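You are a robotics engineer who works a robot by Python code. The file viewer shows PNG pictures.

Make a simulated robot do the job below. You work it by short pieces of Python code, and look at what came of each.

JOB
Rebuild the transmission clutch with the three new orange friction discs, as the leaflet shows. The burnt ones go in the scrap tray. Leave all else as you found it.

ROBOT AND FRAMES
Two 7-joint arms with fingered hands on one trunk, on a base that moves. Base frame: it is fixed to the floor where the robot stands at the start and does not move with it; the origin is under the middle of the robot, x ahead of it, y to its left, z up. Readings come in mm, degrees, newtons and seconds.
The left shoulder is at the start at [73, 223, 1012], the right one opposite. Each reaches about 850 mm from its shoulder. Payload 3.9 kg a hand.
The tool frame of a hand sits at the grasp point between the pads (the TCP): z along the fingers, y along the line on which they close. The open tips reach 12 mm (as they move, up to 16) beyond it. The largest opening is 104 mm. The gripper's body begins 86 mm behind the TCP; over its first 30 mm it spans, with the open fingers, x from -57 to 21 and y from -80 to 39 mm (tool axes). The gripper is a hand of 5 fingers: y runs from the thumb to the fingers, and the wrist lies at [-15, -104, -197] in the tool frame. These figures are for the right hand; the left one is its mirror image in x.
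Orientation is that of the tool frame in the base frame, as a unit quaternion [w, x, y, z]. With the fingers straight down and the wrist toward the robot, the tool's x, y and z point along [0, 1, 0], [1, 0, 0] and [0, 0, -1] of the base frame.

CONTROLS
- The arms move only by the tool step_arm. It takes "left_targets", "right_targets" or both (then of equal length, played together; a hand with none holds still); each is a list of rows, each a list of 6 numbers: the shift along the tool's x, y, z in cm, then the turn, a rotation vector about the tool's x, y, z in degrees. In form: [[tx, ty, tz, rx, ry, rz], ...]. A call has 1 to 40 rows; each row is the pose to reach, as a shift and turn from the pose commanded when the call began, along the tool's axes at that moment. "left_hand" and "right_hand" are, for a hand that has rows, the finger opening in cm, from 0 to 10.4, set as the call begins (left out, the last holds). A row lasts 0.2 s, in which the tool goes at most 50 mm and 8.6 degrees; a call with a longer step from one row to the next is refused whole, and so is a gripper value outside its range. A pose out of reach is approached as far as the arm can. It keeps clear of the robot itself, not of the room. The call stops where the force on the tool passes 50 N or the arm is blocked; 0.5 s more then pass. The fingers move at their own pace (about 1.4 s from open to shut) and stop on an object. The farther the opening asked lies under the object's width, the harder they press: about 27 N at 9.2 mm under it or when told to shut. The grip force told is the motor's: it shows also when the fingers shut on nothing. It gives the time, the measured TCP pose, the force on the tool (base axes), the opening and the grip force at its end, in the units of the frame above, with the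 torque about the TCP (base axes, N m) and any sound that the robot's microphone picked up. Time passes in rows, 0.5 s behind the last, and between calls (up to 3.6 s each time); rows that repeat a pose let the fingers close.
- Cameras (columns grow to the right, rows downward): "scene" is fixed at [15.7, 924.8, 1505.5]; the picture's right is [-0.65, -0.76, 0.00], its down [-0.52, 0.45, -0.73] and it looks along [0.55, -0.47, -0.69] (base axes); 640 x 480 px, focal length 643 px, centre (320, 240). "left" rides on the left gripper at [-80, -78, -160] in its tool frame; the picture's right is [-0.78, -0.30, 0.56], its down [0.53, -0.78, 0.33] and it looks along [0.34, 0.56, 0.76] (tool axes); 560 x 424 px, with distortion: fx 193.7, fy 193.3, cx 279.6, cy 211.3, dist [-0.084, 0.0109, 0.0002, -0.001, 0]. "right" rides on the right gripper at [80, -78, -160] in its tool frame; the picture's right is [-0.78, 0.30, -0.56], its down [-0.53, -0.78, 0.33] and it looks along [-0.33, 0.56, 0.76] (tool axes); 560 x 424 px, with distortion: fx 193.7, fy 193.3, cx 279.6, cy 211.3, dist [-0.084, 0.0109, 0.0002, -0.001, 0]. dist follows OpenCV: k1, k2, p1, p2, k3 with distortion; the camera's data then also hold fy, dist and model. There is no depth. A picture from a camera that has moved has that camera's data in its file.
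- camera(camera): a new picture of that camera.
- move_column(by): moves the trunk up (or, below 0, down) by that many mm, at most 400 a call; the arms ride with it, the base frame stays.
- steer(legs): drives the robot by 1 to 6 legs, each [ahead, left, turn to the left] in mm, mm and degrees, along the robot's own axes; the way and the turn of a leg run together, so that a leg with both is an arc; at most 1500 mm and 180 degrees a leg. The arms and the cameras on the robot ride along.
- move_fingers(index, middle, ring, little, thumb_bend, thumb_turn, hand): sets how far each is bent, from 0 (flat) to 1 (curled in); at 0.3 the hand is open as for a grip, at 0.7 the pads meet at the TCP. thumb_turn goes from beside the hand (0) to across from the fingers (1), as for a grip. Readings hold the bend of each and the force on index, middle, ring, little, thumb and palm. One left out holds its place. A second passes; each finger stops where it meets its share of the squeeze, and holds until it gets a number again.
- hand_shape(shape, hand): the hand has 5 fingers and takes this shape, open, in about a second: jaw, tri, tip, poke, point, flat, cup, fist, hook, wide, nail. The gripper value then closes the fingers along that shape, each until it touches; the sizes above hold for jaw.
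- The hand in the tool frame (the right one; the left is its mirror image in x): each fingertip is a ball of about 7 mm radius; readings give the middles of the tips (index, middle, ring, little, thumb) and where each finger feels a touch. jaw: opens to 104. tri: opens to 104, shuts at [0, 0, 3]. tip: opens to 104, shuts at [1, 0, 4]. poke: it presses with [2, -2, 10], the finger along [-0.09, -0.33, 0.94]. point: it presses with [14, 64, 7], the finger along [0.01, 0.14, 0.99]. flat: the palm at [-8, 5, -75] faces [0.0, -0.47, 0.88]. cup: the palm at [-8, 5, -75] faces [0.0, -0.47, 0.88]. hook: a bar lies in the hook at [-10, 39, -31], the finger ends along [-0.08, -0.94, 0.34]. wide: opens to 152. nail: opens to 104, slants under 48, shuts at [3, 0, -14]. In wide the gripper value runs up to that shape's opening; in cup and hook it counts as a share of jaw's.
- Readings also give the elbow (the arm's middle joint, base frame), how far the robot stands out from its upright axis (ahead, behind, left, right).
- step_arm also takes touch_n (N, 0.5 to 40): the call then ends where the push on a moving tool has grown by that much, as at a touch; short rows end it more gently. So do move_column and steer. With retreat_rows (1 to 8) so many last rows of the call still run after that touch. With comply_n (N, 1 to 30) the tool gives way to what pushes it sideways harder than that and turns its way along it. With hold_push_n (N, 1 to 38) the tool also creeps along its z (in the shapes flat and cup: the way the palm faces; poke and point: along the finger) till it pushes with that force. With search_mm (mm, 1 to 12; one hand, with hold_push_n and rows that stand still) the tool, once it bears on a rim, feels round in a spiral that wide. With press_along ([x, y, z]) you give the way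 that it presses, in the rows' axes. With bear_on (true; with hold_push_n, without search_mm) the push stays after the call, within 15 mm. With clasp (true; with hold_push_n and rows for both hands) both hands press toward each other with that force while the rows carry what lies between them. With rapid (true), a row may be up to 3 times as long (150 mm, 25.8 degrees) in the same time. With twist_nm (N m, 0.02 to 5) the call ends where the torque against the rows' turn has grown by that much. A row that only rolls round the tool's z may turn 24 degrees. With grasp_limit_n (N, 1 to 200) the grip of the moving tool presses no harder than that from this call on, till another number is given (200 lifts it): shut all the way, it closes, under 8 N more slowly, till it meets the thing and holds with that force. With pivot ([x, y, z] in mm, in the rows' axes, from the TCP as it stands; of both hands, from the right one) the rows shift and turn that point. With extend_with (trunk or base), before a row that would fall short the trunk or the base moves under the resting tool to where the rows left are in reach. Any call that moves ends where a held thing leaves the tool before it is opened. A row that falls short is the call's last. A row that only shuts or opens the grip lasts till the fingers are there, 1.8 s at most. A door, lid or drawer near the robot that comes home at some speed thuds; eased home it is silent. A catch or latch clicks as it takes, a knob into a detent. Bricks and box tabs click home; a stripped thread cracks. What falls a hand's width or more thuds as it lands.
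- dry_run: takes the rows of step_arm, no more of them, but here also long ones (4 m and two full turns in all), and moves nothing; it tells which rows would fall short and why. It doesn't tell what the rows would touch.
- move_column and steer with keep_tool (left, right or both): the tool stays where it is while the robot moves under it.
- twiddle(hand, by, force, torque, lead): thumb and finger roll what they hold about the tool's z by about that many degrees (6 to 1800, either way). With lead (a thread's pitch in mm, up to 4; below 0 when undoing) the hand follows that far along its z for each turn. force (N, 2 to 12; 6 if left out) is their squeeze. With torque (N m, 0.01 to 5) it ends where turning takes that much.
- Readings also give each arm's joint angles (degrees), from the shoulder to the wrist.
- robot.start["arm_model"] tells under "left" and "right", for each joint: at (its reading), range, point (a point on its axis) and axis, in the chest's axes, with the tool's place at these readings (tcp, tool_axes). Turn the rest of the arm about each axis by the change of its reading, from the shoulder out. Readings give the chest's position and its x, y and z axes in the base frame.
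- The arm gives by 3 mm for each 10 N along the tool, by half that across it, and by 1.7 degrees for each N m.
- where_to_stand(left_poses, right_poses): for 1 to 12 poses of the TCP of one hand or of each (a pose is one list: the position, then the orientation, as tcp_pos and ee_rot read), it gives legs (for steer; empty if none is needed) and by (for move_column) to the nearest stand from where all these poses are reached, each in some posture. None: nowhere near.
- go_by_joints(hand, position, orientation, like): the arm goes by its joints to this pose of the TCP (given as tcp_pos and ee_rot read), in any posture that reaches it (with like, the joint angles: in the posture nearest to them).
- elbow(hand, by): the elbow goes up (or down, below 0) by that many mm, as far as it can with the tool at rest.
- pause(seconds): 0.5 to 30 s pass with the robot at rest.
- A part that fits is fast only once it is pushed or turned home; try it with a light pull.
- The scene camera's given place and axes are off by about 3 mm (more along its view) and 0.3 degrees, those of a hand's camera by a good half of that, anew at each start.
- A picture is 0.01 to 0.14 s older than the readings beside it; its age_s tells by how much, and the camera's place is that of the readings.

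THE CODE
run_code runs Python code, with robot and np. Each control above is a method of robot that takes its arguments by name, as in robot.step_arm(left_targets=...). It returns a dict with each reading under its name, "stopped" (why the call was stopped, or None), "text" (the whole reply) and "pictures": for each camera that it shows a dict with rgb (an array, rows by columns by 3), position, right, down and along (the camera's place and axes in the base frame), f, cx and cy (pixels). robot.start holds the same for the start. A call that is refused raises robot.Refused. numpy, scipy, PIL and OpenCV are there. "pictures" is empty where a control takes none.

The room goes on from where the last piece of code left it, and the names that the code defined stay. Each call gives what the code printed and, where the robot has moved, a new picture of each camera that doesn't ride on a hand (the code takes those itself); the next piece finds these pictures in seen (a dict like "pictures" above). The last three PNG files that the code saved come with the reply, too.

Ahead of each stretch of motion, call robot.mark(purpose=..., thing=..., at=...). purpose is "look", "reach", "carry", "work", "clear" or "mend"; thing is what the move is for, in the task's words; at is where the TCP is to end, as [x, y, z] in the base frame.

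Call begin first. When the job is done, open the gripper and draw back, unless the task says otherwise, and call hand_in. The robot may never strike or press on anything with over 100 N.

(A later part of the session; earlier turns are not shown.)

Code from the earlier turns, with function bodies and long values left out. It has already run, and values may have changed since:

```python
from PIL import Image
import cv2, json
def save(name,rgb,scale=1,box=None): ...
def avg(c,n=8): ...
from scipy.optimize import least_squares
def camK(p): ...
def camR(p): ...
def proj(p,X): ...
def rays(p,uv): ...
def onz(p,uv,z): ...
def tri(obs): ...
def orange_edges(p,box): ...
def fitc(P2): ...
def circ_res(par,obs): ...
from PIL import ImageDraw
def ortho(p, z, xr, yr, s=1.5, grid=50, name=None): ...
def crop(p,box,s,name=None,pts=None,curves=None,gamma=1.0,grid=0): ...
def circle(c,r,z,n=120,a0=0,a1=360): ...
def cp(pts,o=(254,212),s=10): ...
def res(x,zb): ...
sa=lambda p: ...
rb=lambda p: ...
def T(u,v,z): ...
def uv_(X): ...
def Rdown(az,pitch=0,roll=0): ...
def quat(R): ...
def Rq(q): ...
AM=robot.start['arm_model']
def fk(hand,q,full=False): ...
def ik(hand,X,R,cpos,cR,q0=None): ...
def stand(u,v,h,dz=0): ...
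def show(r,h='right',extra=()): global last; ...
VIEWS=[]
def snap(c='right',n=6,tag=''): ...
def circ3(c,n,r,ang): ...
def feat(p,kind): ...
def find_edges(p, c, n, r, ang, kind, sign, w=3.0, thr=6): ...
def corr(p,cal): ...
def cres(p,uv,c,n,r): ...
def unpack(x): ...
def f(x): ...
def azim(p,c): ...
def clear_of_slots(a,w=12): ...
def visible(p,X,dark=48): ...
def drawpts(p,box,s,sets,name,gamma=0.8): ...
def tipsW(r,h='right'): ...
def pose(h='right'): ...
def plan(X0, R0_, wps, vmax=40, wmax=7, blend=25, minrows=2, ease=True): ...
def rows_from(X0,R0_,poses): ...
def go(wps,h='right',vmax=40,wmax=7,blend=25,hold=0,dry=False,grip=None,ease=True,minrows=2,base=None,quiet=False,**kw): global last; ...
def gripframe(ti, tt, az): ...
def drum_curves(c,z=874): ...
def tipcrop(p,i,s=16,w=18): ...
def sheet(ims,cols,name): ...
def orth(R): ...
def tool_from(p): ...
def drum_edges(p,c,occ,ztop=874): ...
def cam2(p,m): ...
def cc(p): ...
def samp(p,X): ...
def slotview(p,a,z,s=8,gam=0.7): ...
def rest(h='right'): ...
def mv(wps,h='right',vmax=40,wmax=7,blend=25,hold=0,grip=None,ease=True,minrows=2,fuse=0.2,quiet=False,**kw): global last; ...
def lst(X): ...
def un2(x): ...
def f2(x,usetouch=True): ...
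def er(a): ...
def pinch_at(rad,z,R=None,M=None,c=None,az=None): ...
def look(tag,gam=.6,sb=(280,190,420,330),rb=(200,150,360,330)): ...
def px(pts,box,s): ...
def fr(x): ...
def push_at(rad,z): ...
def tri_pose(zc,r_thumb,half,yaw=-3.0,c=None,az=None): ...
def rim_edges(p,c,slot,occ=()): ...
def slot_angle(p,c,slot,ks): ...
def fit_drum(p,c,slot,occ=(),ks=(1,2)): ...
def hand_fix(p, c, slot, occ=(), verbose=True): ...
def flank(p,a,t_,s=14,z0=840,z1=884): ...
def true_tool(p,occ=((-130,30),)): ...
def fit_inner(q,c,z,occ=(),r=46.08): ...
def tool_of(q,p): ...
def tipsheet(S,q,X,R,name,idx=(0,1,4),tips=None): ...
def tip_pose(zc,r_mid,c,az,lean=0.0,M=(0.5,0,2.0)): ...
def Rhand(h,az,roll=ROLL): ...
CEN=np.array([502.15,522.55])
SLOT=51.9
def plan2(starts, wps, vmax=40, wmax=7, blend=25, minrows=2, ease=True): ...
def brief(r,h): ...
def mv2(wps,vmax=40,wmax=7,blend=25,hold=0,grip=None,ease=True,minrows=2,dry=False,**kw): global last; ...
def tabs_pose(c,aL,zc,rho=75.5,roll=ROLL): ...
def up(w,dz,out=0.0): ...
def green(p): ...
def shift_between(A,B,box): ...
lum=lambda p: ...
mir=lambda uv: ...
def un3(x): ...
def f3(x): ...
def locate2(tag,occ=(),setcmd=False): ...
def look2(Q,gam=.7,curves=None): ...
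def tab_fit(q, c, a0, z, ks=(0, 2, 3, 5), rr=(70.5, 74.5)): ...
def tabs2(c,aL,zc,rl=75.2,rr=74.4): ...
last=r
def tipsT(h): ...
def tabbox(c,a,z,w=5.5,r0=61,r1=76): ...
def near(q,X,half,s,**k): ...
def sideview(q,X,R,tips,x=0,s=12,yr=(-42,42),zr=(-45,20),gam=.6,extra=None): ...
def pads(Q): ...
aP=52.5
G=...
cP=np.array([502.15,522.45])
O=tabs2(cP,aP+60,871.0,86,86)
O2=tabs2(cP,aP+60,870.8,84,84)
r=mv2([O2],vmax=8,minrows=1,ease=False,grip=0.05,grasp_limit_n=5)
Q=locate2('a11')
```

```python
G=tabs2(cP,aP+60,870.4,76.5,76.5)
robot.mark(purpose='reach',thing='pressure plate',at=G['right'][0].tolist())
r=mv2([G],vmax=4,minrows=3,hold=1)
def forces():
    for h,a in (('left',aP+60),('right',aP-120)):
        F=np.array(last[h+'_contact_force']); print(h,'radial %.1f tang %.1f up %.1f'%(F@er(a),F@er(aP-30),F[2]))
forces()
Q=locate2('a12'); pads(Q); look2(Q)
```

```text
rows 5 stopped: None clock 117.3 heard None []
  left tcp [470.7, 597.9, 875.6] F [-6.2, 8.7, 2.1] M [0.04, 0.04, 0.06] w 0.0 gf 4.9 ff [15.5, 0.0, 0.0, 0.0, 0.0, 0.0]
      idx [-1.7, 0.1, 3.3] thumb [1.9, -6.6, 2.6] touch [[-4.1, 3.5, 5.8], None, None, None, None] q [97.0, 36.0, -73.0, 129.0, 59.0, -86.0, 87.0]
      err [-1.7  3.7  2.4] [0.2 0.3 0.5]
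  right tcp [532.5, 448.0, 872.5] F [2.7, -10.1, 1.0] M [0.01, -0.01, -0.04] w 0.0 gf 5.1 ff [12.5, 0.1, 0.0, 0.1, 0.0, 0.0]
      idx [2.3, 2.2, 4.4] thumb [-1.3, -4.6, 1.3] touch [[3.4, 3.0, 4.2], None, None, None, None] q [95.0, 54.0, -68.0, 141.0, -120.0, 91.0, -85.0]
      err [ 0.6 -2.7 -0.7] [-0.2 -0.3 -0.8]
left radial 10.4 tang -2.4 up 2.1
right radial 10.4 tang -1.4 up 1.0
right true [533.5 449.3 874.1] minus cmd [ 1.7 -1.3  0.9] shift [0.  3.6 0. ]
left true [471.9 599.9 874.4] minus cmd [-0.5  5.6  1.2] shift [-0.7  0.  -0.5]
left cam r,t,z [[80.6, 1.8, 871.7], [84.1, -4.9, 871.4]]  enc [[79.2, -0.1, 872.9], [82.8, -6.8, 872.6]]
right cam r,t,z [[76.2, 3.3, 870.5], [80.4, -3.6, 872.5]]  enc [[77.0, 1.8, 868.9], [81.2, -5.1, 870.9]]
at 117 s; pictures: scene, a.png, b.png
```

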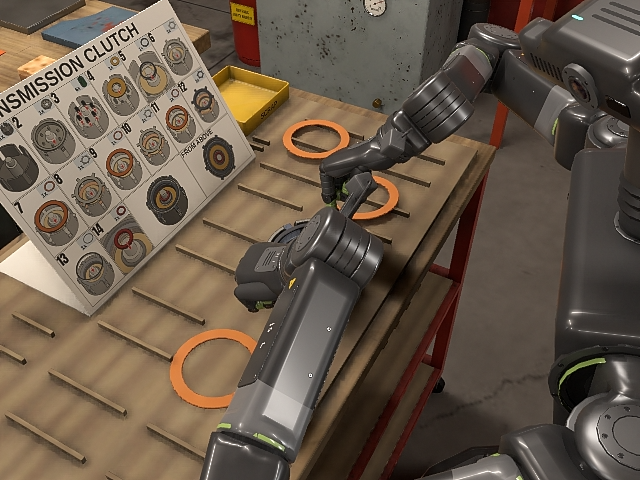

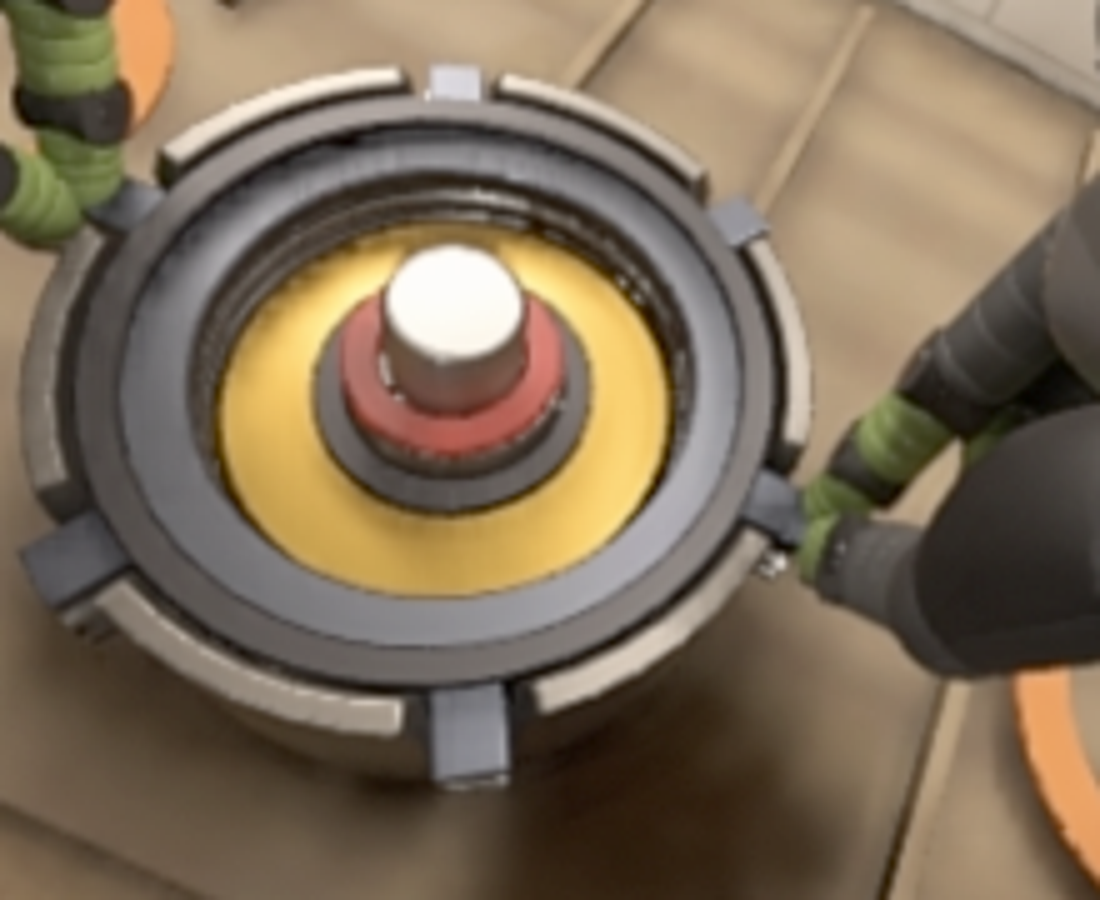

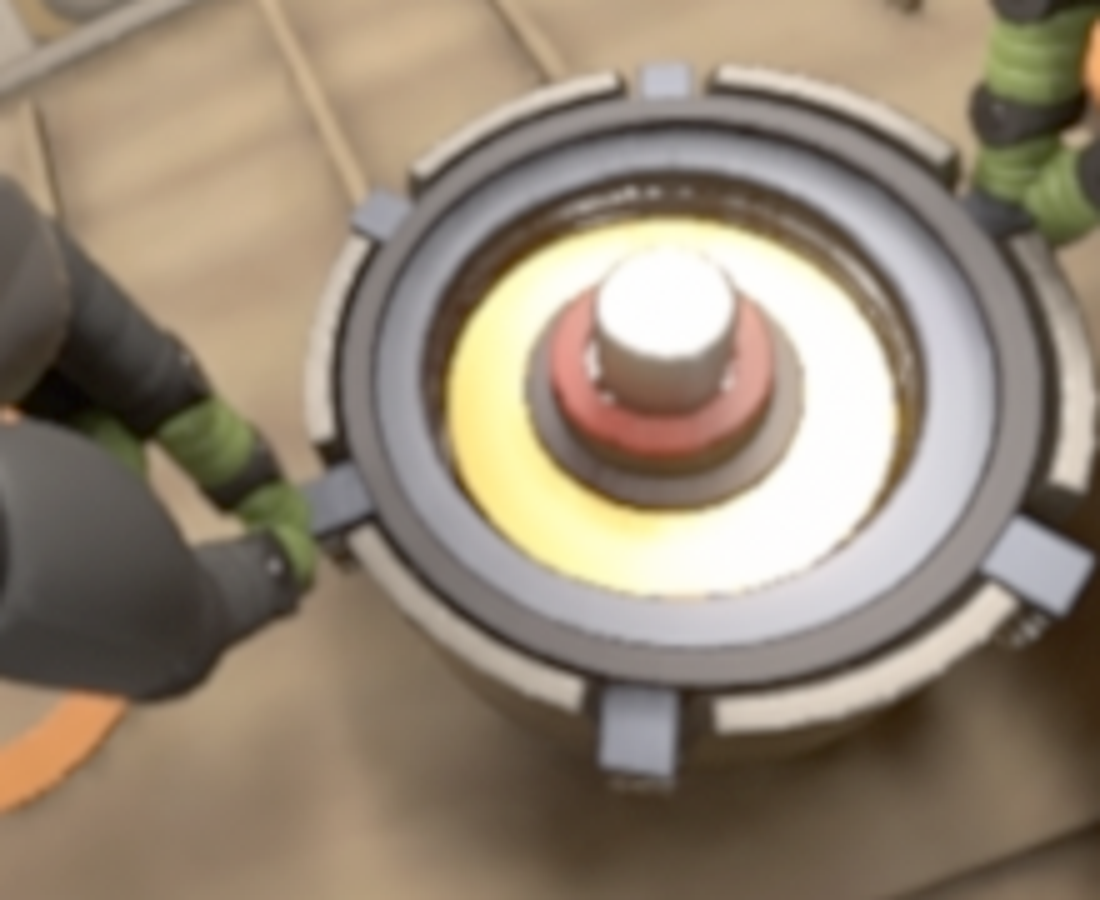

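```python
W=up(G,7,0.9)
robot.mark(purpose='carry',thing='pressure plate with the snap ring',at=W['right'][0].tolist())
r=mv2([W],vmax=3,hold=1,minrows=3)
forces()
Q=locate2('a13'); pads(Q); look2(Q)
```

```text
rows 5 stopped: None clock 118.6 heard None []
  left tcp [469.9, 598.5, 879.1] F [-5.2, 7.2, -2.8] M [0.07, 0.05, 0.05] w 0.0 gf 5.4 ff [12.2, 0.1, 0.0, 0.0, 0.1, 0.1]
      idx [-1.7, 0.1, 3.3] thumb [1.9, -6.6, 2.6] touch [[-4.1, 2.7, 5.5], None, None, None, None] q [98.0, 36.0, -72.0, 129.0, 60.0, -86.0, 87.0]
      err [-2.2  3.4 -1.1] [0.2 0.4 0.4]
  right tcp [533.6, 448.4, 878.5] F [2.6, -8.8, -2.0] M [0.0, 0.01, -0.03] w 0.0 gf 4.5 ff [11.5, 0.0, 0.1, 0.1, 0.1, 0.0]
      idx [1.4, 1.7, 3.2] thumb [-3.2, -4.8, 2.2] touch [[2.9, -0.1, 4.0], None, None, None, None] q [96.0, 54.0, -68.0, 141.0, -118.0, 91.0, -85.0]
      err [ 1.4 -1.4 -1.7] [-0.2 -0.3 -0.6]
left radial 8.6 tang -2.0 up -2.8
right radial 9.1 tang -1.0 up -2.0
right true [533.4 449.2 878.8] minus cmd [ 1.2 -0.6 -1.3] shift [-0.   2.8 -1. ]
left true [471.2 599.8 878.6] minus cmd [-0.8  4.8 -1.6] shift [-0.2  0.9 -2.1]
left cam r,t,z [[80.8, 1.2, 875.8], [84.4, -5.6, 875.6]]  enc [[80.1, -0.6, 876.4], [83.7, -7.3, 876.1]]
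right cam r,t,z [[77.4, 2.6, 876.1], [82.0, -4.0, 875.8]]  enc [[78.3, 2.5, 875.8], [82.9, -4.1, 875.5]]
at 119 s; pictures: scene, a.png, b.png
```

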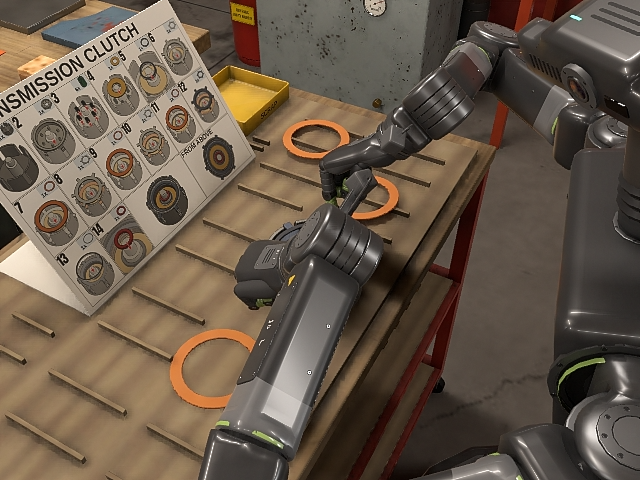

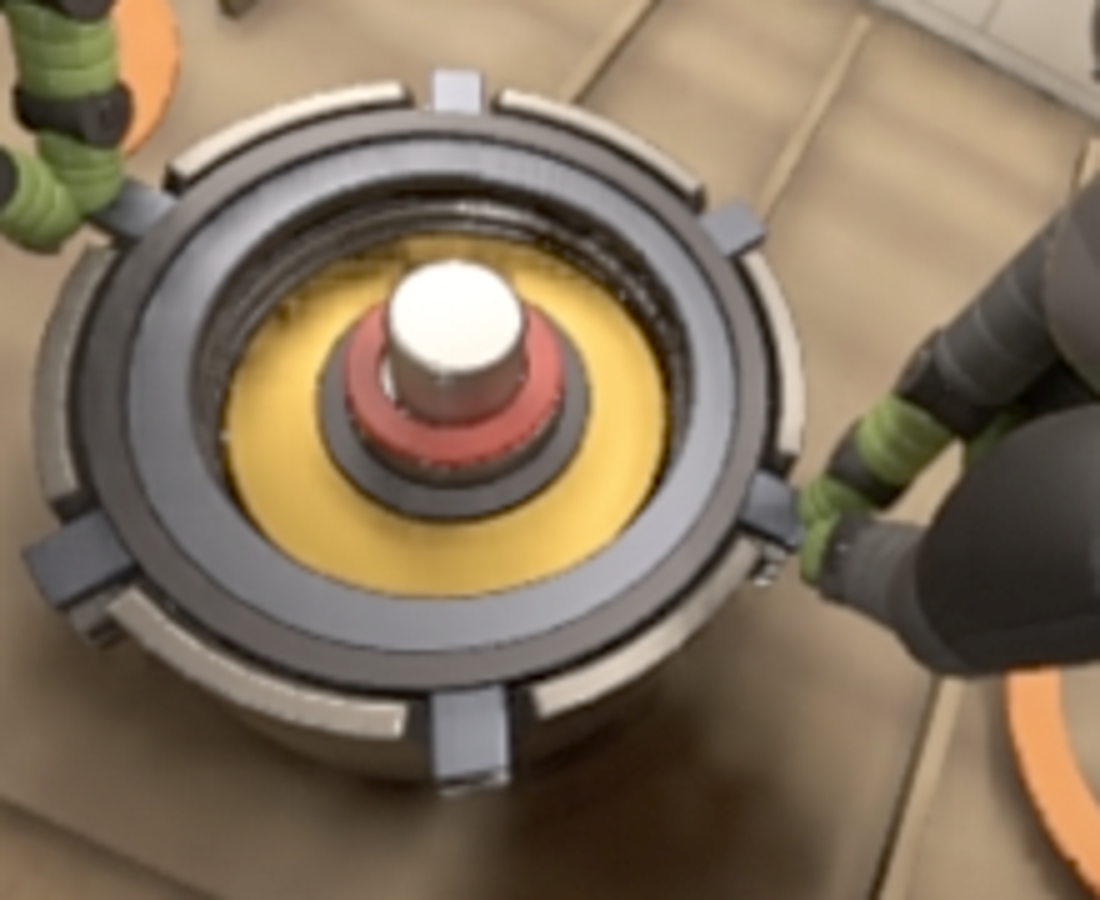

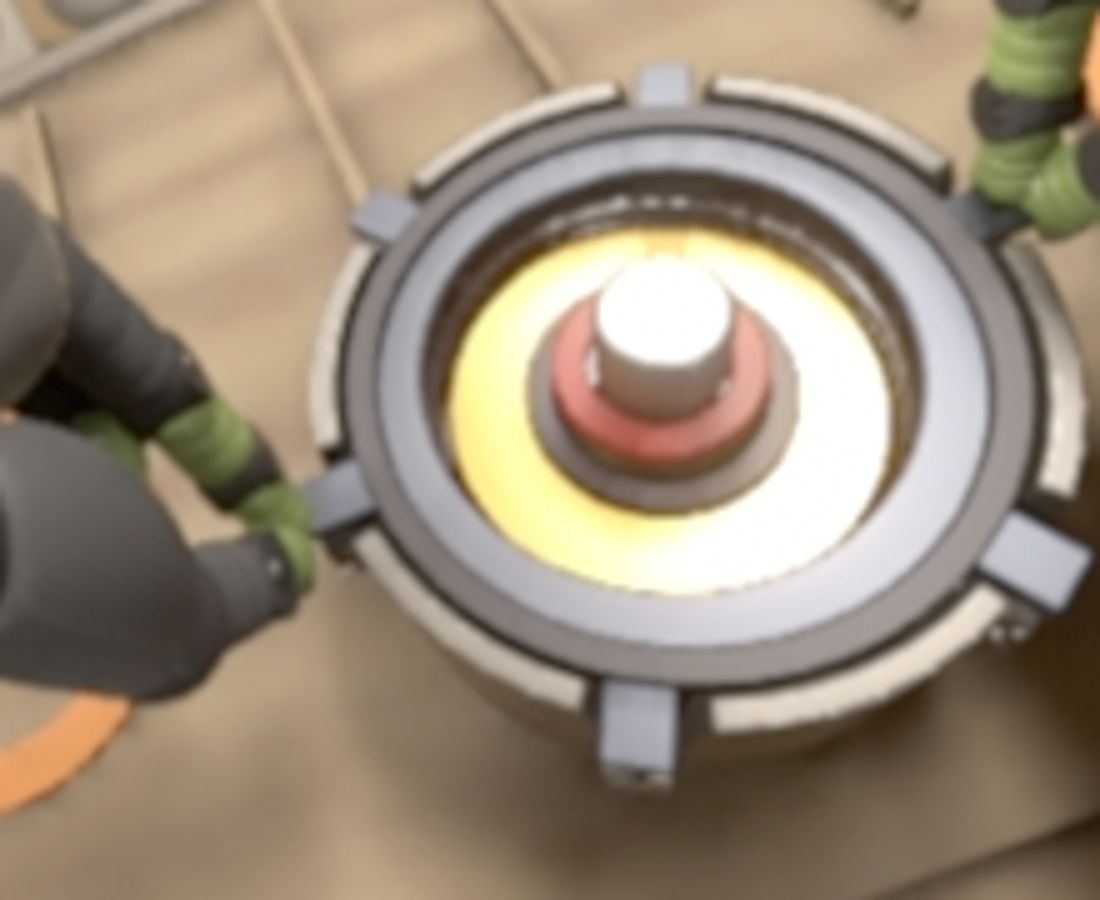

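```python
def orthoT(q,z,ur,vr,s=1.6,gam=.8,grid=50,name=None):
    uu=ur[1]-(np.arange(int((ur[1]-ur[0])*s))+.5)/s; vv=vr[1]-(np.arange(int((vr[1]-vr[0])*s))+.5)/s
    P=T(0,0,z)+uu[:,None,None]*er(21)+vv[None,:,None]*er(111)
    uv=proj(q,P.reshape(-1,3)); c=(P.reshape(-1,3)-q['position'])@camR(q).T; uv[(c[:,2]<20)|((c[:,0]**2+c[:,1]**2)>6*c[:,2]**2)]=-1e3
    uv=uv.reshape(len(uu),len(vv),2).astype(np.float32)
    im=cv2.remap(np.asarray(q['rgb']).astype(np.uint8),uv[...,0],uv[...,1],cv2.INTER_CUBIC)
    im=Image.fromarray((255*(im/255.)**gam).astype(np.uint8)); d=ImageDraw.Draw(im,'RGBA')
    if grid:
        for u in np.arange(np.ceil(ur[0]/grid)*grid,ur[1],grid):
            y=(ur[1]-u)*s; d.line([(0,y),(im.size[0],y)],fill=(0,255,255,60)); d.text((2,y),str(int(u)),fill='white')
        for v in np.arange(np.ceil(vr[0]/grid)*grid,vr[1],grid):
            x=(vr[1]-v)*s; d.line([(x,0),(x,im.size[1])],fill=(0,255,255,60)); d.text((x+2,2),str(int(v)),fill='white')
    if name: im.save(name)
    return im
print([(i,p.get('tag'),p.get('cam')) for i,p in enumerate(VIEWS[:28])])
print(T(100,0,0),T(0,100,0))
S0=[p for p in VIEWS if p.get('cam')=='scene'][0]
orthoT(cc(S0),821.6,(520,1120),(-150,750),1.4,name='a.png')
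orthoT(Q['right'][0],821.6,(560,960),(-100,720),1.5,name='b.png')
```

```text
[(0, 'S0', 'scene'), (1, 'R0', 'right'), (2, 'L0', 'left'), (3, 'S1', 'scene'), (4, 'R1', 'right'), (5, 'L1', 'left'), (6, 'S2', 'scene'), (7, 'R2', 'right'), (8, 'L2', 'left'), (9, 'S3', 'scene'), (10, 'R3', 'right'), (11, 'S3b', 'scene'), (12, 'R3b', 'right'), (13, 'S4', 'scene'), (14, 'R4', 'right'), (15, 'S5', 'scene'), (16, 'R5', 'right'), (17, 'S6', 'scene'), (18, 'R6', 'right'), (19, 'S7', 'scene'), (20, 'R7', 'right'), (21, 'S8', 'scene'), (22, 'R8', 'right'), (23, 'S9', 'scene'), (24, 'R9', 'right'), (25, 'S10', 'scene'), (26, 'R10', 'right'), (27, 'S11', 'scene')]
[93.36 35.84  0.  ] [-35.84  93.36   0.  ]
at 119 s; pictures: a.png, b.png
```

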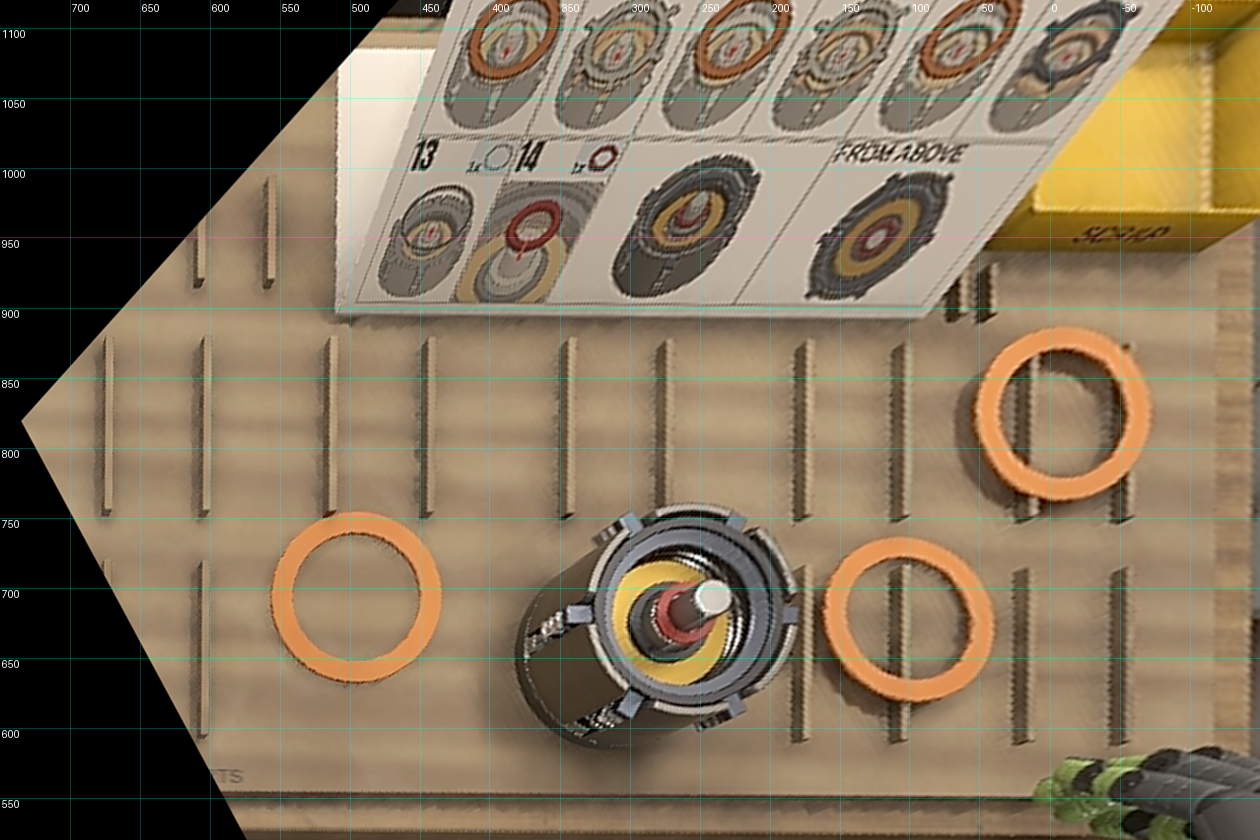

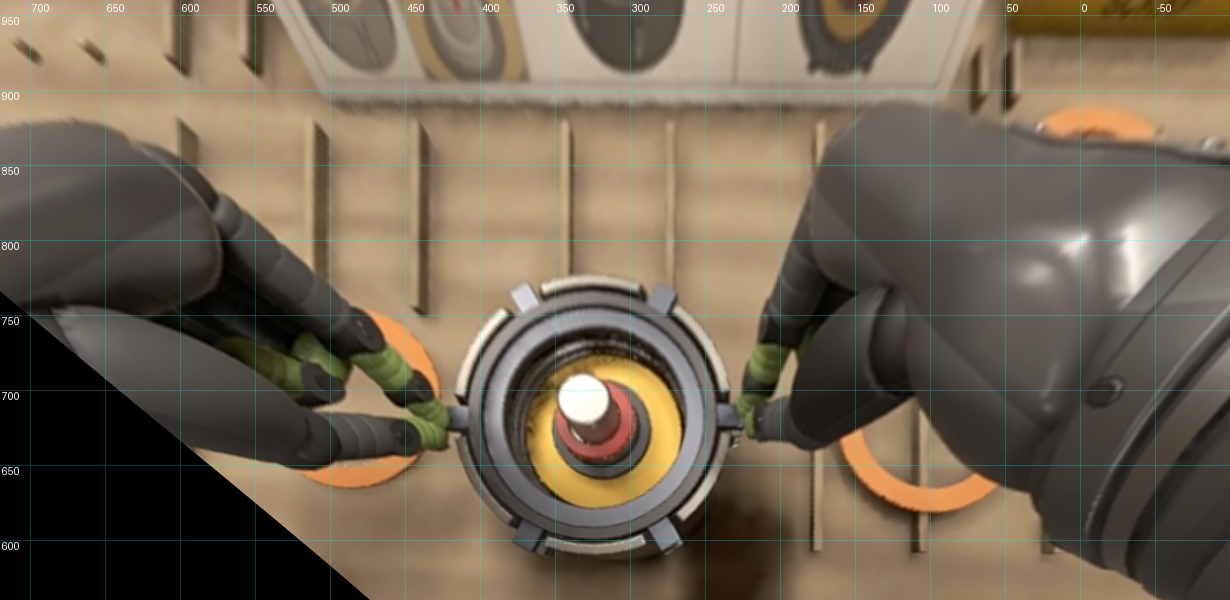

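```python
W=up(W,33)
robot.mark(purpose='carry',thing='pressure plate with the snap ring',at=W['right'][0].tolist())
r=mv2([W],vmax=10,hold=0,minrows=3,clasp=True,hold_push_n=8)
forces(); print(r['text'][:600])
Q=locate2('a14'); pads(Q); look2(Q)
```

```text
rows 6 stopped: None clock 120.3 heard None []
  left tcp [471.1, 596.9, 912.7] F [0.1, 0.7, -0.2] M [0.0, -0.01, -0.03] w 0.0 gf 5.2 ff [0.0, 0.0, 0.0, 0.0, 0.1, 0.1]
      idx [-1.7, 0.1, 3.3] thumb [1.9, -6.6, 2.6] touch None q [101.0, 35.0, -69.0, 127.0, 65.0, -88.0, 86.0]
      err [-1.   1.8 -0.5] [-0.1  0.  -0. ]
  right tcp [532.4, 451.1, 912.1] F [0.3, -0.6, 0.9] M [0.0, 0.02, -0.02] w 0.0 gf 5.1 ff [0.0, 0.0, 0.0, 0.0, 0.0, 0.0]
      idx [2.9, 1.7, 3.4] thumb [-1.8, -4.0, 1.8] touch None q [100.0, 53.0, -64.0, 139.0, -112.0, 94.0, -86.0]
      err [ 0.2  1.3 -1.1] [ 0.  -0.2 -0.5]
left radial 0.6 tang 0.4 up -0.2
right radial 0.7 tang 0.0 up 0.9
clock: 120.3
left_tcp_pos: [471.1, 596.9, 912.7]
left_ee_rot: [0.116, 0.55, 0.823, -0.078]
left_contact_force: [0.1, 0.7, -0.2]
left_moment: [0.0, -0.01, -0.03]
left_grip_width: 0.0
left_finger_force: 5.2
left_shape: tip
left_bend: [0.71, 1.0, 1.0, 1.0, 0.71, 1.0]
left_finger forces: [0.0, 0.0, 0.0, 0.0, 0.1, 0.1]
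left_fingertips: [[-1.7, 0.1, 3.3], [8.3, -2.9, -56.9], [25.9, -5.5, -64.0], [36.4, -6.6, -69.7], [1.9, -6.6, 2.6]]
left_joint angles: [101.1, 35.0, -69.0, 127.1, 65.4, -88.2, 86.4]
left_elbow: [198.8, 867.2, 1008.8]
right_tcp_pos: [532.4, 451.1, 912.1]
right_ee_rot: [-0.114, 0.554, 
right true [532.5 451.5 913. ] minus cmd [ 0.2  1.7 -0.1] shift [0.1 1.7 0.3]
left true [472.8 596.9 912.9] minus cmd [ 0.7  1.9 -0.3] shift [ 0.5  0.6 -1.6]
left cam r,t,z [[77.5, 1.5, 910.2], [81.1, -5.2, 909.9]]  enc [[78.1, -0.1, 910.0], [81.8, -6.8, 909.7]]
right cam r,t,z [[73.4, 2.6, 910.6], [78.3, -3.1, 910.8]]  enc [[73.8, 2.4, 909.6], [78.7, -3.4, 909.9]]
at 120 s; pictures: scene, a.png, b.png
```

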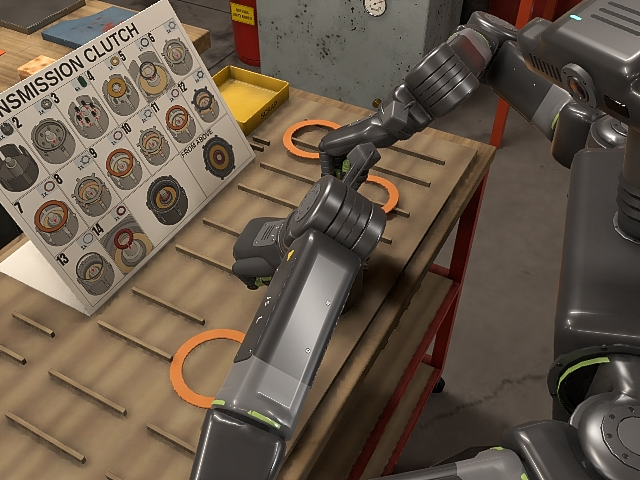

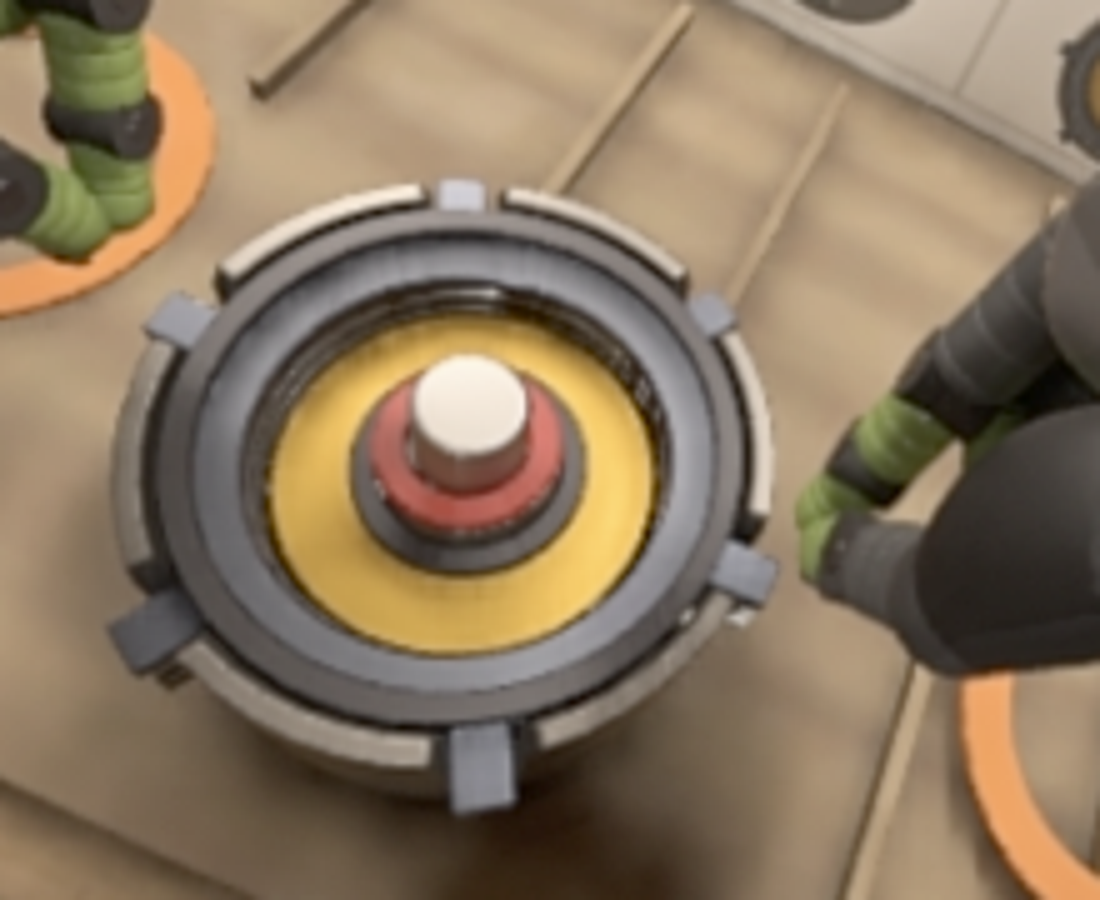

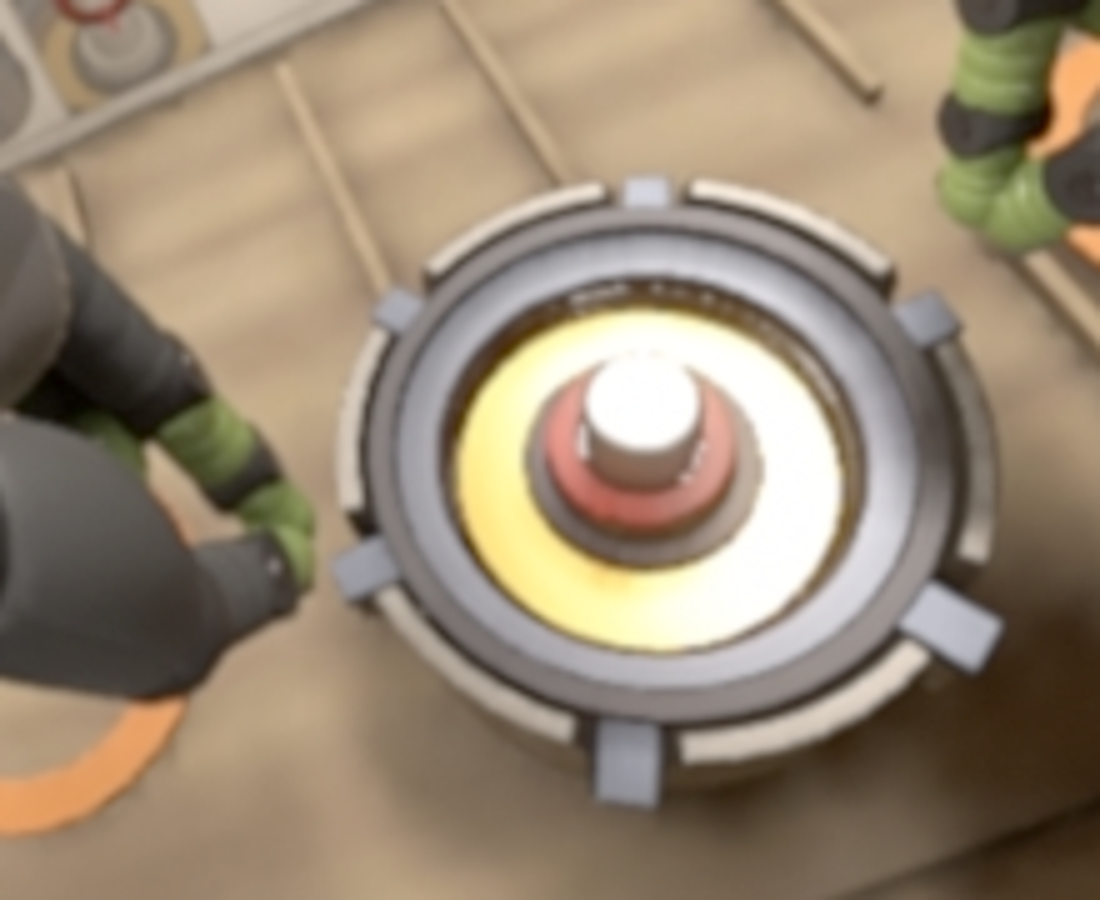

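```python
print(r['text'])
print({k:v for k,v in r.items() if k not in ('pictures','text') and not k.startswith(('left_','right_'))})
for h in ('right','left'):
    q=Q[h][0]; c=fit_inner(q,cP,874.3); print(h,tab_fit(q,c,aP,874.3,ks=range(6)))
```

```text
clock: 120.3
left_tcp_pos: [471.1, 596.9, 912.7]
left_ee_rot: [0.116, 0.55, 0.823, -0.078]
left_contact_force: [0.1, 0.7, -0.2]
left_moment: [0.0, -0.01, -0.03]
left_grip_width: 0.0
left_finger_force: 5.2
left_shape: tip
left_bend: [0.71, 1.0, 1.0, 1.0, 0.71, 1.0]
left_finger forces: [0.0, 0.0, 0.0, 0.0, 0.1, 0.1]
left_fingertips: [[-1.7, 0.1, 3.3], [8.3, -2.9, -56.9], [25.9, -5.5, -64.0], [36.4, -6.6, -69.7], [1.9, -6.6, 2.6]]
left_joint angles: [101.1, 35.0, -69.0, 127.1, 65.4, -88.2, 86.4]
left_elbow: [198.8, 867.2, 1008.8]
right_tcp_pos: [532.4, 451.1, 912.1]
right_ee_rot: [-0.114, 0.554, 0.821, 0.079]
right_contact_force: [0.3, -0.6, 0.9]
right_moment: [0.0, 0.02, -0.02]
right_grip_width: 0.0
right_finger_force: 5.1
right_shape: tip
right_bend: [0.71, 0.99, 1.0, 1.0, 0.7, 1.0]
right_finger forces: [0.0, 0.0, 0.0, 0.0, 0.0, 0.0]
right_fingertips: [[2.9, 1.7, 3.4], [-7.7, -2.9, -56.8], [-24.6, -4.8, -63.4], [-36.8, -5.9, -69.2], [-1.8, -4.0, 1.8]]
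right_joint angles: [99.8, 52.8, -64.4, 138.9, -112.2, 94.0, -85.7]
right_elbow: [578.8, 82.7, 1006.7]
left joints allow a turn about the tool's z of: [230.0, -140.0]
right joints allow a turn about the tool's z of: [290.0, -60.0]
trunk travel left (down, up): [-140.0, 251.0]
robot x, y, heading: [91.5, 348.4, 30.4]
stands out: [499.0, 435.0, 467.0, 546.0]
chest position: [124.5, 366.8, 1018.8]
chest axes: [[0.8422, 0.4902, -0.2247], [-0.503, 0.8643, 0.0004], [0.1944, 0.1126, 0.9744]]
{'stopped': None, 'clock': 120.3, "left joints allow a turn about the tool's z of": [230.0, -140.0], "right joints allow a turn about the tool's z of": [290.0, -60.0], 'trunk travel left (down, up)': [-140.0, 251.0], 'robot x, y, heading': [91.5, 348.4, 30.4], 'stands out': [499.0, 435.0, 467.0, 546.0], 'chest position': [124.5, 366.8, 1018.8], 'chest axes': [[0.8422, 0.4902, -0.2247], [-0.503, 0.8643, 0.0004], [0.1944, 0.1126, 0.9744]]}
inner Ra14 [501.38 522.87] 72 0.31
right {0: -0.0, 1: 0.3, 2: 0.9, 3: 1.0, 4: -1.3, 5: -1.0}
inner La14 [501.35 522.26] 73 0.2
left {0: -0.4, 1: 0.4, 2: 0.6, 3: -2.1, 4: -0.6, 5: 0.2}
at 120 s; pictures: none, as the robot has not moved
```

```python
def byTag(t): return [p for p in VIEWS if p.get('tag')==t][-1]
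def fit_plate(qs,c,z,r=46.08,verbose=True,kinds=(('lum',1),('gold',-1)),A=np.arange(-180,180,4.)):
    # centre, height and tilt of a ring's inner top edge from two views
    x=np.r_[c[:2],z,0,0]
    for it in range(3):
        E=[]; n=np.r_[x[3:5],1]/np.linalg.norm(np.r_[x[3:5],1])
        for q in qs:
            az=azim(q,x[:2]); rel=np.abs((A-az+180)%360-180)
            E.append(np.r_[find_edges(q,x[:3],n,r,A[rel>90],kinds[0][0],kinds[0][1],3,5),find_edges(q,x[:3],n,r,A[rel<55],kinds[1][0],kinds[1][1],3,5)])
        f=lambda x:np.concatenate([cres(q,e,x[:3],np.r_[x[3:5],1]/np.linalg.norm(np.r_[x[3:5],1]),r) for q,e in zip(qs,E)])
        s=least_squares(f,x,loss='cauchy',f_scale=.4,x_scale=[1,1,1,.02,.02]); x=s.x
    if verbose: print('plate',x[:3].round(2),'d(u,v) from drum',((x[:2]-CEN)@np.c_[er(22.3)[:2],er(112.3)[:2]]).round(1),'slope deg (far side, left side)',(-np.degrees(x[3:5]@np.c_[er(22.3)[:2],er(112.3)[:2]])).round(1),'mad',np.median(np.abs(s.fun)).round(2),[len(e) for e in E])
    return x
for t,z in (('a11',874.3),('a12',874.3),('a13',878.5),('a14',874.3)):
    qs=[hand_fix(byTag(c+t),CEN,SLOT,verbose=False) for c in 'RL']
    x=fit_plate(qs,cP,z); print(t,[tab_fit(q,x[:2],aP,x[2]) for q in qs])
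```

```text
plate [501.83 521.89 874.91] d(u,v) from drum [-0.5 -0.5] slope deg (far side, left side) [ 0.3 -1. ] mad 0.23 [72, 69]
a11 [{0: -0.6, 2: 1.1, 3: 1.5, 5: -0.5}, {0: -0.4, 2: 1.1, 3: 2.1, 5: -0.3}]
plate [502.39 523.03 874.98] d(u,v) from drum [0.4 0.3] slope deg (far side, left side) [ 0.3 -0.3] mad 0.23 [72, 70]
a12 [{0: -1.2, 2: -0.3, 3: 0.4, 5: -1.4}, {0: -0.8, 2: -0.3, 3: 0.8, 5: -1.0}]
plate [502.38 523.14 878.35] d(u,v) from drum [0.4 0.5] slope deg (far side, left side) [ 0.2 -0.2] mad 0.25 [72, 72]
a13 [{0: -1.4, 2: -0.4, 3: 0.6, 5: -1.9}, {0: -0.4, 2: -0.2, 3: 1.1, 5: -0.7}]
plate [501.1  522.63 875.26] d(u,v) from drum [-0.9  0.5] slope deg (far side, left side) [-0.8 -0.3] mad 0.23 [71, 73]
a14 [{0: -0.2, 2: 0.9, 3: 1.1, 5: -1.0}, {0: -0.4, 2: 0.9, 3: -2.0, 5: -0.1}]
at 120 s; pictures: none, as the robot has not moved
```

```python
for h in ('left','right'):
    print(h,[j['range'] for j in robot.start['arm_model'][h]['joints']] if 'joints' in robot.start['arm_model'][h] else robot.start['arm_model'][h].keys())
def chuck(c,az,zc,x,roll=25.0,M=None,yaw=0.0):
    out={}
    for h,sg in (('left',1),('right',-1)):
        R=Rhand(h,az+sg*yaw,roll); m_=np.array([0,0,3.0]) if M is None else M[h]
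        out[h]=(np.r_[c[:2],0]+sg*x*er(az+90)+[0,0,zc]-R@m_,R)
    return out
for az in (52.4,-7.6):
    print('--- drum az',az); mv2([chuck(CEN,az,868.5,70)],dry=True)
```

```text
left dict_keys(['at', 'range', 'point', 'axis', 'slides', 'tcp', 'tool_axes'])
right dict_keys(['at', 'range', 'point', 'axis', 'slides', 'tcp', 'tool_axes'])
--- drum az 52.4
every row is in reach
left fingertips at the last pose, as now bent (base frame): [[447.0, 567.0, 869.0], [417.0, 585.0, 919.0], [401.0, 595.0, 918.0], [391.0, 602.0, 919.0], [440.0, 564.0, 868.0]]
right fingertips at the last pose, as now bent (base frame): [[557.0, 483.0, 868.0], [581.0, 458.0, 919.0], [594.0, 445.0, 918.0], [604.0, 436.0, 918.0], [557.0, 476.0, 868.0]]
--- drum az -7.6
right hand would fall short: row 4, 5, 6, 7 (row 4: joint 4 at its end (1 is at the shoulder); short by 13.0 mm and 6.0 degrees; the last pose is in reach with the trunk moved by 100.0 mm; with extend_with the robot looks for a place from which the rows are in reach)
left fingertips at the last pose, as now bent (base frame): [[511.0, 592.0, 869.0], [511.0, 627.0, 919.0], [512.0, 646.0, 918.0], [512.0, 658.0, 919.0], [504.0, 597.0, 868.0]]
right fingertips at the last pose, as now bent (base frame): [[495.0, 456.0, 868.0], [485.0, 422.0, 919.0], [480.0, 404.0, 918.0], [478.0, 391.0, 917.0], [488.0, 452.0, 868.0]]
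at 120 s; pictures: scene
```

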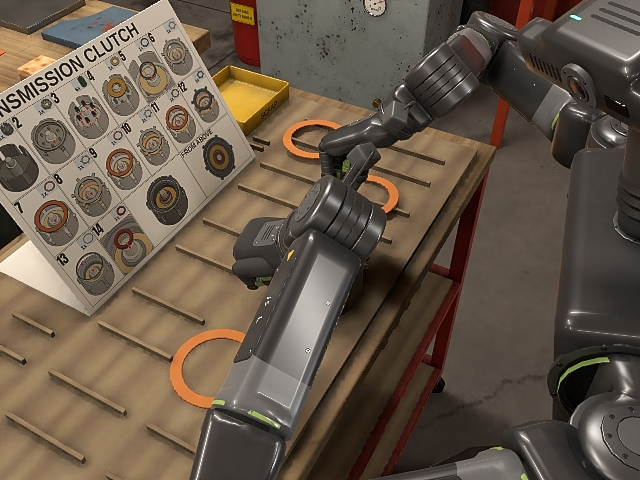

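```python
def chest():
    return np.array(last['chest position']),np.array(last['chest axes']).T
cpos,cR=chest()
for h in ('left','right'): print(h,np.round(AM[h]['range']).tolist())
def margins(w,name=''):
    o=[]
    for h in w:
        q,e=ik(h,w[h][0],w[h][1],cpos,cR,last[h+'_joint angles']); lo,hi=np.array(AM[h]['range']).T
        o.append('%s q%s err %.1f margin %.0f(j%d)'%(h[0],np.round(q).astype(int).tolist(),e,np.minimum(q-lo,hi-q).min(),np.argmin(np.minimum(q-lo,hi-q))+1))
    print(name,' | '.join(o))
margins(chuck(CEN,52.4,868.5,70),'drum')
margins(chuck(CEN,52.4,850,70),'drum low')
margins(chuck(CEN,52.4,912,70),'drum high')
for uv in ((810,139),(810,308),(815,478),(655,640)):
    for az in (21,36,52.4):
        margins(chuck(T(*uv,0),az,820,70),'%s az%d'%(uv,az))
for uv in ((810,139),(810,308),(815,478)):
    print(uv); mv2([chuck(CEN,52.4,912,70),chuck(T(*uv,0),21,900,70),chuck(T(*uv,0),21,820,70)],dry=True)
```

```text
left [[-66.0, 170.0], [-23.0, 147.0], [-147.0, 147.0], [2.0, 144.0], [-164.0, 164.0], [-115.0, 115.0], [-172.0, 172.0]]
right [[-66.0, 170.0], [-23.0, 147.0], [-147.0, 147.0], [2.0, 144.0], [-164.0, 164.0], [-115.0, 115.0], [-172.0, 172.0]]
drum l q[94, 24, -74, 138, 48, -111, 130] err 0.0 margin 4(j6) | r q[84, 59, -61, 123, -99, 63, -131] err 0.0 margin 21(j4)
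drum low l q[91, 25, -76, 138, 44, -110, 129] err 0.0 margin 5(j6) | r q[83, 60, -63, 123, -101, 60, -132] err 0.0 margin 21(j4)
drum high l q[102, 24, -71, 136, 58, -111, 130] err 0.0 margin 4(j6) | r q[88, 57, -56, 121, -94, 69, -131] err 0.0 margin 23(j4)
(810, 139) az21 l q[92, 4, -79, 81, 50, -64, 80] err 0.0 margin 27(j2) | r q[83, 76, -69, 109, -105, 50, -127] err 0.0 margin 35(j4)
(810, 139) az36 l q[93, 1, -81, 87, 41, -77, 101] err 0.0 margin 24(j2) | r q[77, 70, -59, 96, -89, 54, -157] err 0.0 margin 15(j7)
(810, 139) az52 l q[94, -5, -84, 87, 37, -91, 119] err 0.0 margin 18(j2) | r q[69, 58, -41, 86, -90, 70, -172] err 19.8 margin 0(j7)
(810, 308) az21 l q[89, 28, -73, 94, 59, -61, 66] err 0.0 margin 50(j4) | r q[85, 52, -71, 111, -126, 65, -101] err 0.0 margin 33(j4)
(810, 308) az36 l q[89, 28, -76, 103, 46, -72, 90] err 0.0 margin 41(j4) | r q[84, 50, -67, 101, -110, 58, -128] err 0.0 margin 43(j4)
(810, 308) az52 l q[90, 23, -78, 108, 39, -88, 111] err 0.0 margin 27(j6) | r q[81, 43, -58, 86, -96, 63, -159] err 0.0 margin 13(j7)
(815, 478) az21 l q[84, 46, -65, 89, 76, -57, 39] err 0.0 margin 55(j4) | r q[91, 23, -76, 96, -135, 72, -89] err 0.0 margin 29(j5)
(815, 478) az36 l q[87, 49, -71, 101, 61, -59, 68] err 0.0 margin 43(j4) | r q[90, 24, -74, 87, -122, 61, -113] err 0.0 margin 42(j5)
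(815, 478) az52 l q[87, 48, -73, 111, 47, -72, 94] err 0.0 margin 33(j4) | r q[88, 19, -67, 73, -107, 59, -146] err 0.0 margin 26(j7)
(655, 640) az21 l q[84, 84, -72, 105, 104, -48, 14] err 0.0 margin 39(j4) | r q[93, -5, -84, 96, -142, 89, -65] err 0.0 margin 18(j2)
(655, 640) az36 l q[90, 90, -80, 117, 85, -44, 43] err 0.0 margin 27(j4) | r q[92, 0, -82, 93, -137, 75, -83] err 0.0 margin 23(j2)
(655, 640) az52 l q[91, 93, -82, 129, 62, -50, 77] err 0.0 margin 15(j4) | r q[91, 2, -79, 85, -126, 62, -109] err 0.0 margin 25(j2)
(810, 139)
every row is in reach
left fingertips at the last pose, as now bent (base frame): [[681.0, 486.0, 820.0], [665.0, 517.0, 870.0], [657.0, 534.0, 869.0], [651.0, 545.0, 870.0], [673.0, 487.0, 820.0]]
right fingertips at the last pose, as now bent (base frame): [[732.0, 357.0, 820.0], [739.0, 323.0, 871.0], [744.0, 305.0, 870.0], [748.0, 292.0, 870.0], [728.0, 351.0, 820.0]]
(810, 308)
every row is in reach
left fingertips at the last pose, as now bent (base frame): [[621.0, 644.0, 820.0], [604.0, 675.0, 870.0], [596.0, 692.0, 869.0], [591.0, 703.0, 870.0], [613.0, 645.0, 820.0]]
right fingertips at the last pose, as now bent (base frame): [[672.0, 515.0, 820.0], [680.0, 481.0, 871.0], [684.0, 463.0, 870.0], [688.0, 450.0, 870.0], [668.0, 509.0, 820.0]]
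(815, 478)
every row is in reach
left fingertips at the last pose, as now bent (base frame): [[565.0, 804.0, 820.0], [548.0, 836.0, 870.0], [540.0, 852.0, 869.0], [534.0, 863.0, 870.0], [557.0, 805.0, 820.0]]
right fingertips at the last pose, as now bent (base frame): [[616.0, 676.0, 820.0], [624.0, 642.0, 871.0], [629.0, 624.0, 870.0], [632.0, 611.0, 870.0], [612.0, 670.0, 820.0]]
at 120 s; pictures: scene
```

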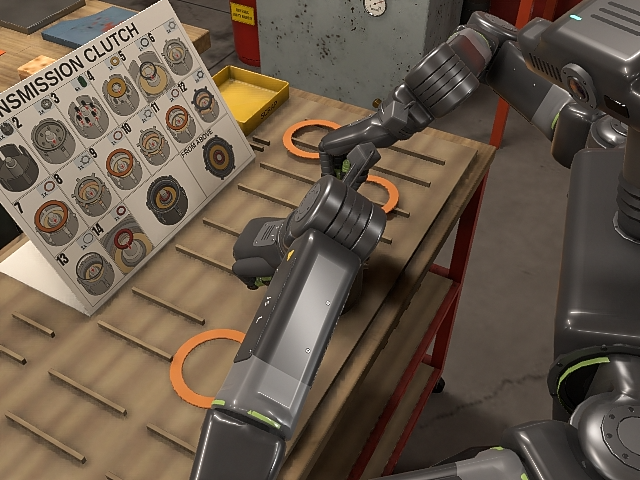

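```python
cP=np.array([501.35,522.6]); aP=52.3
A=chuck(cP,aP,868.3,77.5)
robot.mark(purpose='mend',thing='pressure plate',at=A['right'][0].tolist())
wps=[chuck(cP,37,908,80,21),chuck(cP,aP,895,79),A]
mv2(wps,vmax=25,wmax=6.5,blend=10,dry=True)
r=mv2(wps,vmax=25,wmax=6.5,blend=10,grip=6.5,grasp_limit_n=8)
def pads4(Q,c,a,enc=True):
    for h,ks in (('left',(60,120)),('right',(-60,-120))):
        t=np.array(last[h+'_fingertips'])[[0,4]]; o=[]
        for W in ((Q[h][1]+t@Q[h][2].T,) if Q else ())+(pose(h)[0]+t@pose(h)[1].T,):
            o.append([[round(float(v),1) for v in ((w-np.r_[c[:2],0])@er(a+k),(w-np.r_[c[:2],0])@er(a+k+90),w[2])] for w,k in zip(W,ks)])
        print(h,'idx,thumb (r,t,z) cam',o[0],' enc',o[-1])
Q=locate2('b1'); pads4(Q,cP,aP); look2(Q)
```

```text
every row is in reach
left fingertips at the last pose, as now bent (base frame): [[441.0, 571.0, 869.0], [410.0, 590.0, 919.0], [394.0, 600.0, 918.0], [384.0, 606.0, 918.0], [433.0, 568.0, 868.0]]
right fingertips at the last pose, as now bent (base frame): [[562.0, 479.0, 868.0], [586.0, 453.0, 919.0], [599.0, 440.0, 918.0], [609.0, 431.0, 918.0], [562.0, 471.0, 868.0]]
rows 8 stopped: None clock 122.4 heard None []
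  left tcp [437.0, 572.2, 871.9] F [-0.3, -0.1, 0.3] M [0.0, 0.02, -0.01] w 64.5 gf 0.0 ff [0.1, 0.0, 0.0, 0.1, 0.0, 0.1]
      idx [0.1, 40.2, 4.0] thumb [-0.7, -41.2, 3.1] touch None q [107.0, 28.0, -85.0, 140.0, 55.0, -101.0, 138.0]
      err [-2.   1.4  0.9] [ 0.2  0.  -0.1]
  right tcp [562.7, 473.7, 870.8] F [-0.3, 0.0, 0.4] M [0.0, -0.03, -0.01] w 64.8 gf 0.1 ff [0.0, 0.0, 0.0, 0.0, 0.0, 0.0]
      idx [0.6, 39.9, 3.4] thumb [0.3, -41.2, 3.3] touch None q [85.0, 60.0, -62.0, 123.0, -98.0, 62.0, -132.0]
      err [-1.  -0.7 -0.2] [-0.   0.  -0.2]
right true [562.5 474.7 871.5] minus cmd [-1.2  0.3  0.5] shift [0.2 1.3 0.6]
left true [439.3 572.7 871.1] minus cmd [0.3 1.9 0. ] shift [-0.2  1.1 -0.7]
left idx,thumb (r,t,z) cam [[88.5, 2.7, 867.5], [87.3, -4.7, 868.4]]  enc [[88.9, 5.1, 868.3], [89.4, -3.9, 869.3]]
right idx,thumb (r,t,z) cam [[85.4, -3.8, 868.8], [86.5, 1.8, 868.6]]  enc [[85.7, -4.8, 867.9], [87.6, 1.6, 868.0]]
at 122 s; pictures: scene, a.png, b.png
```

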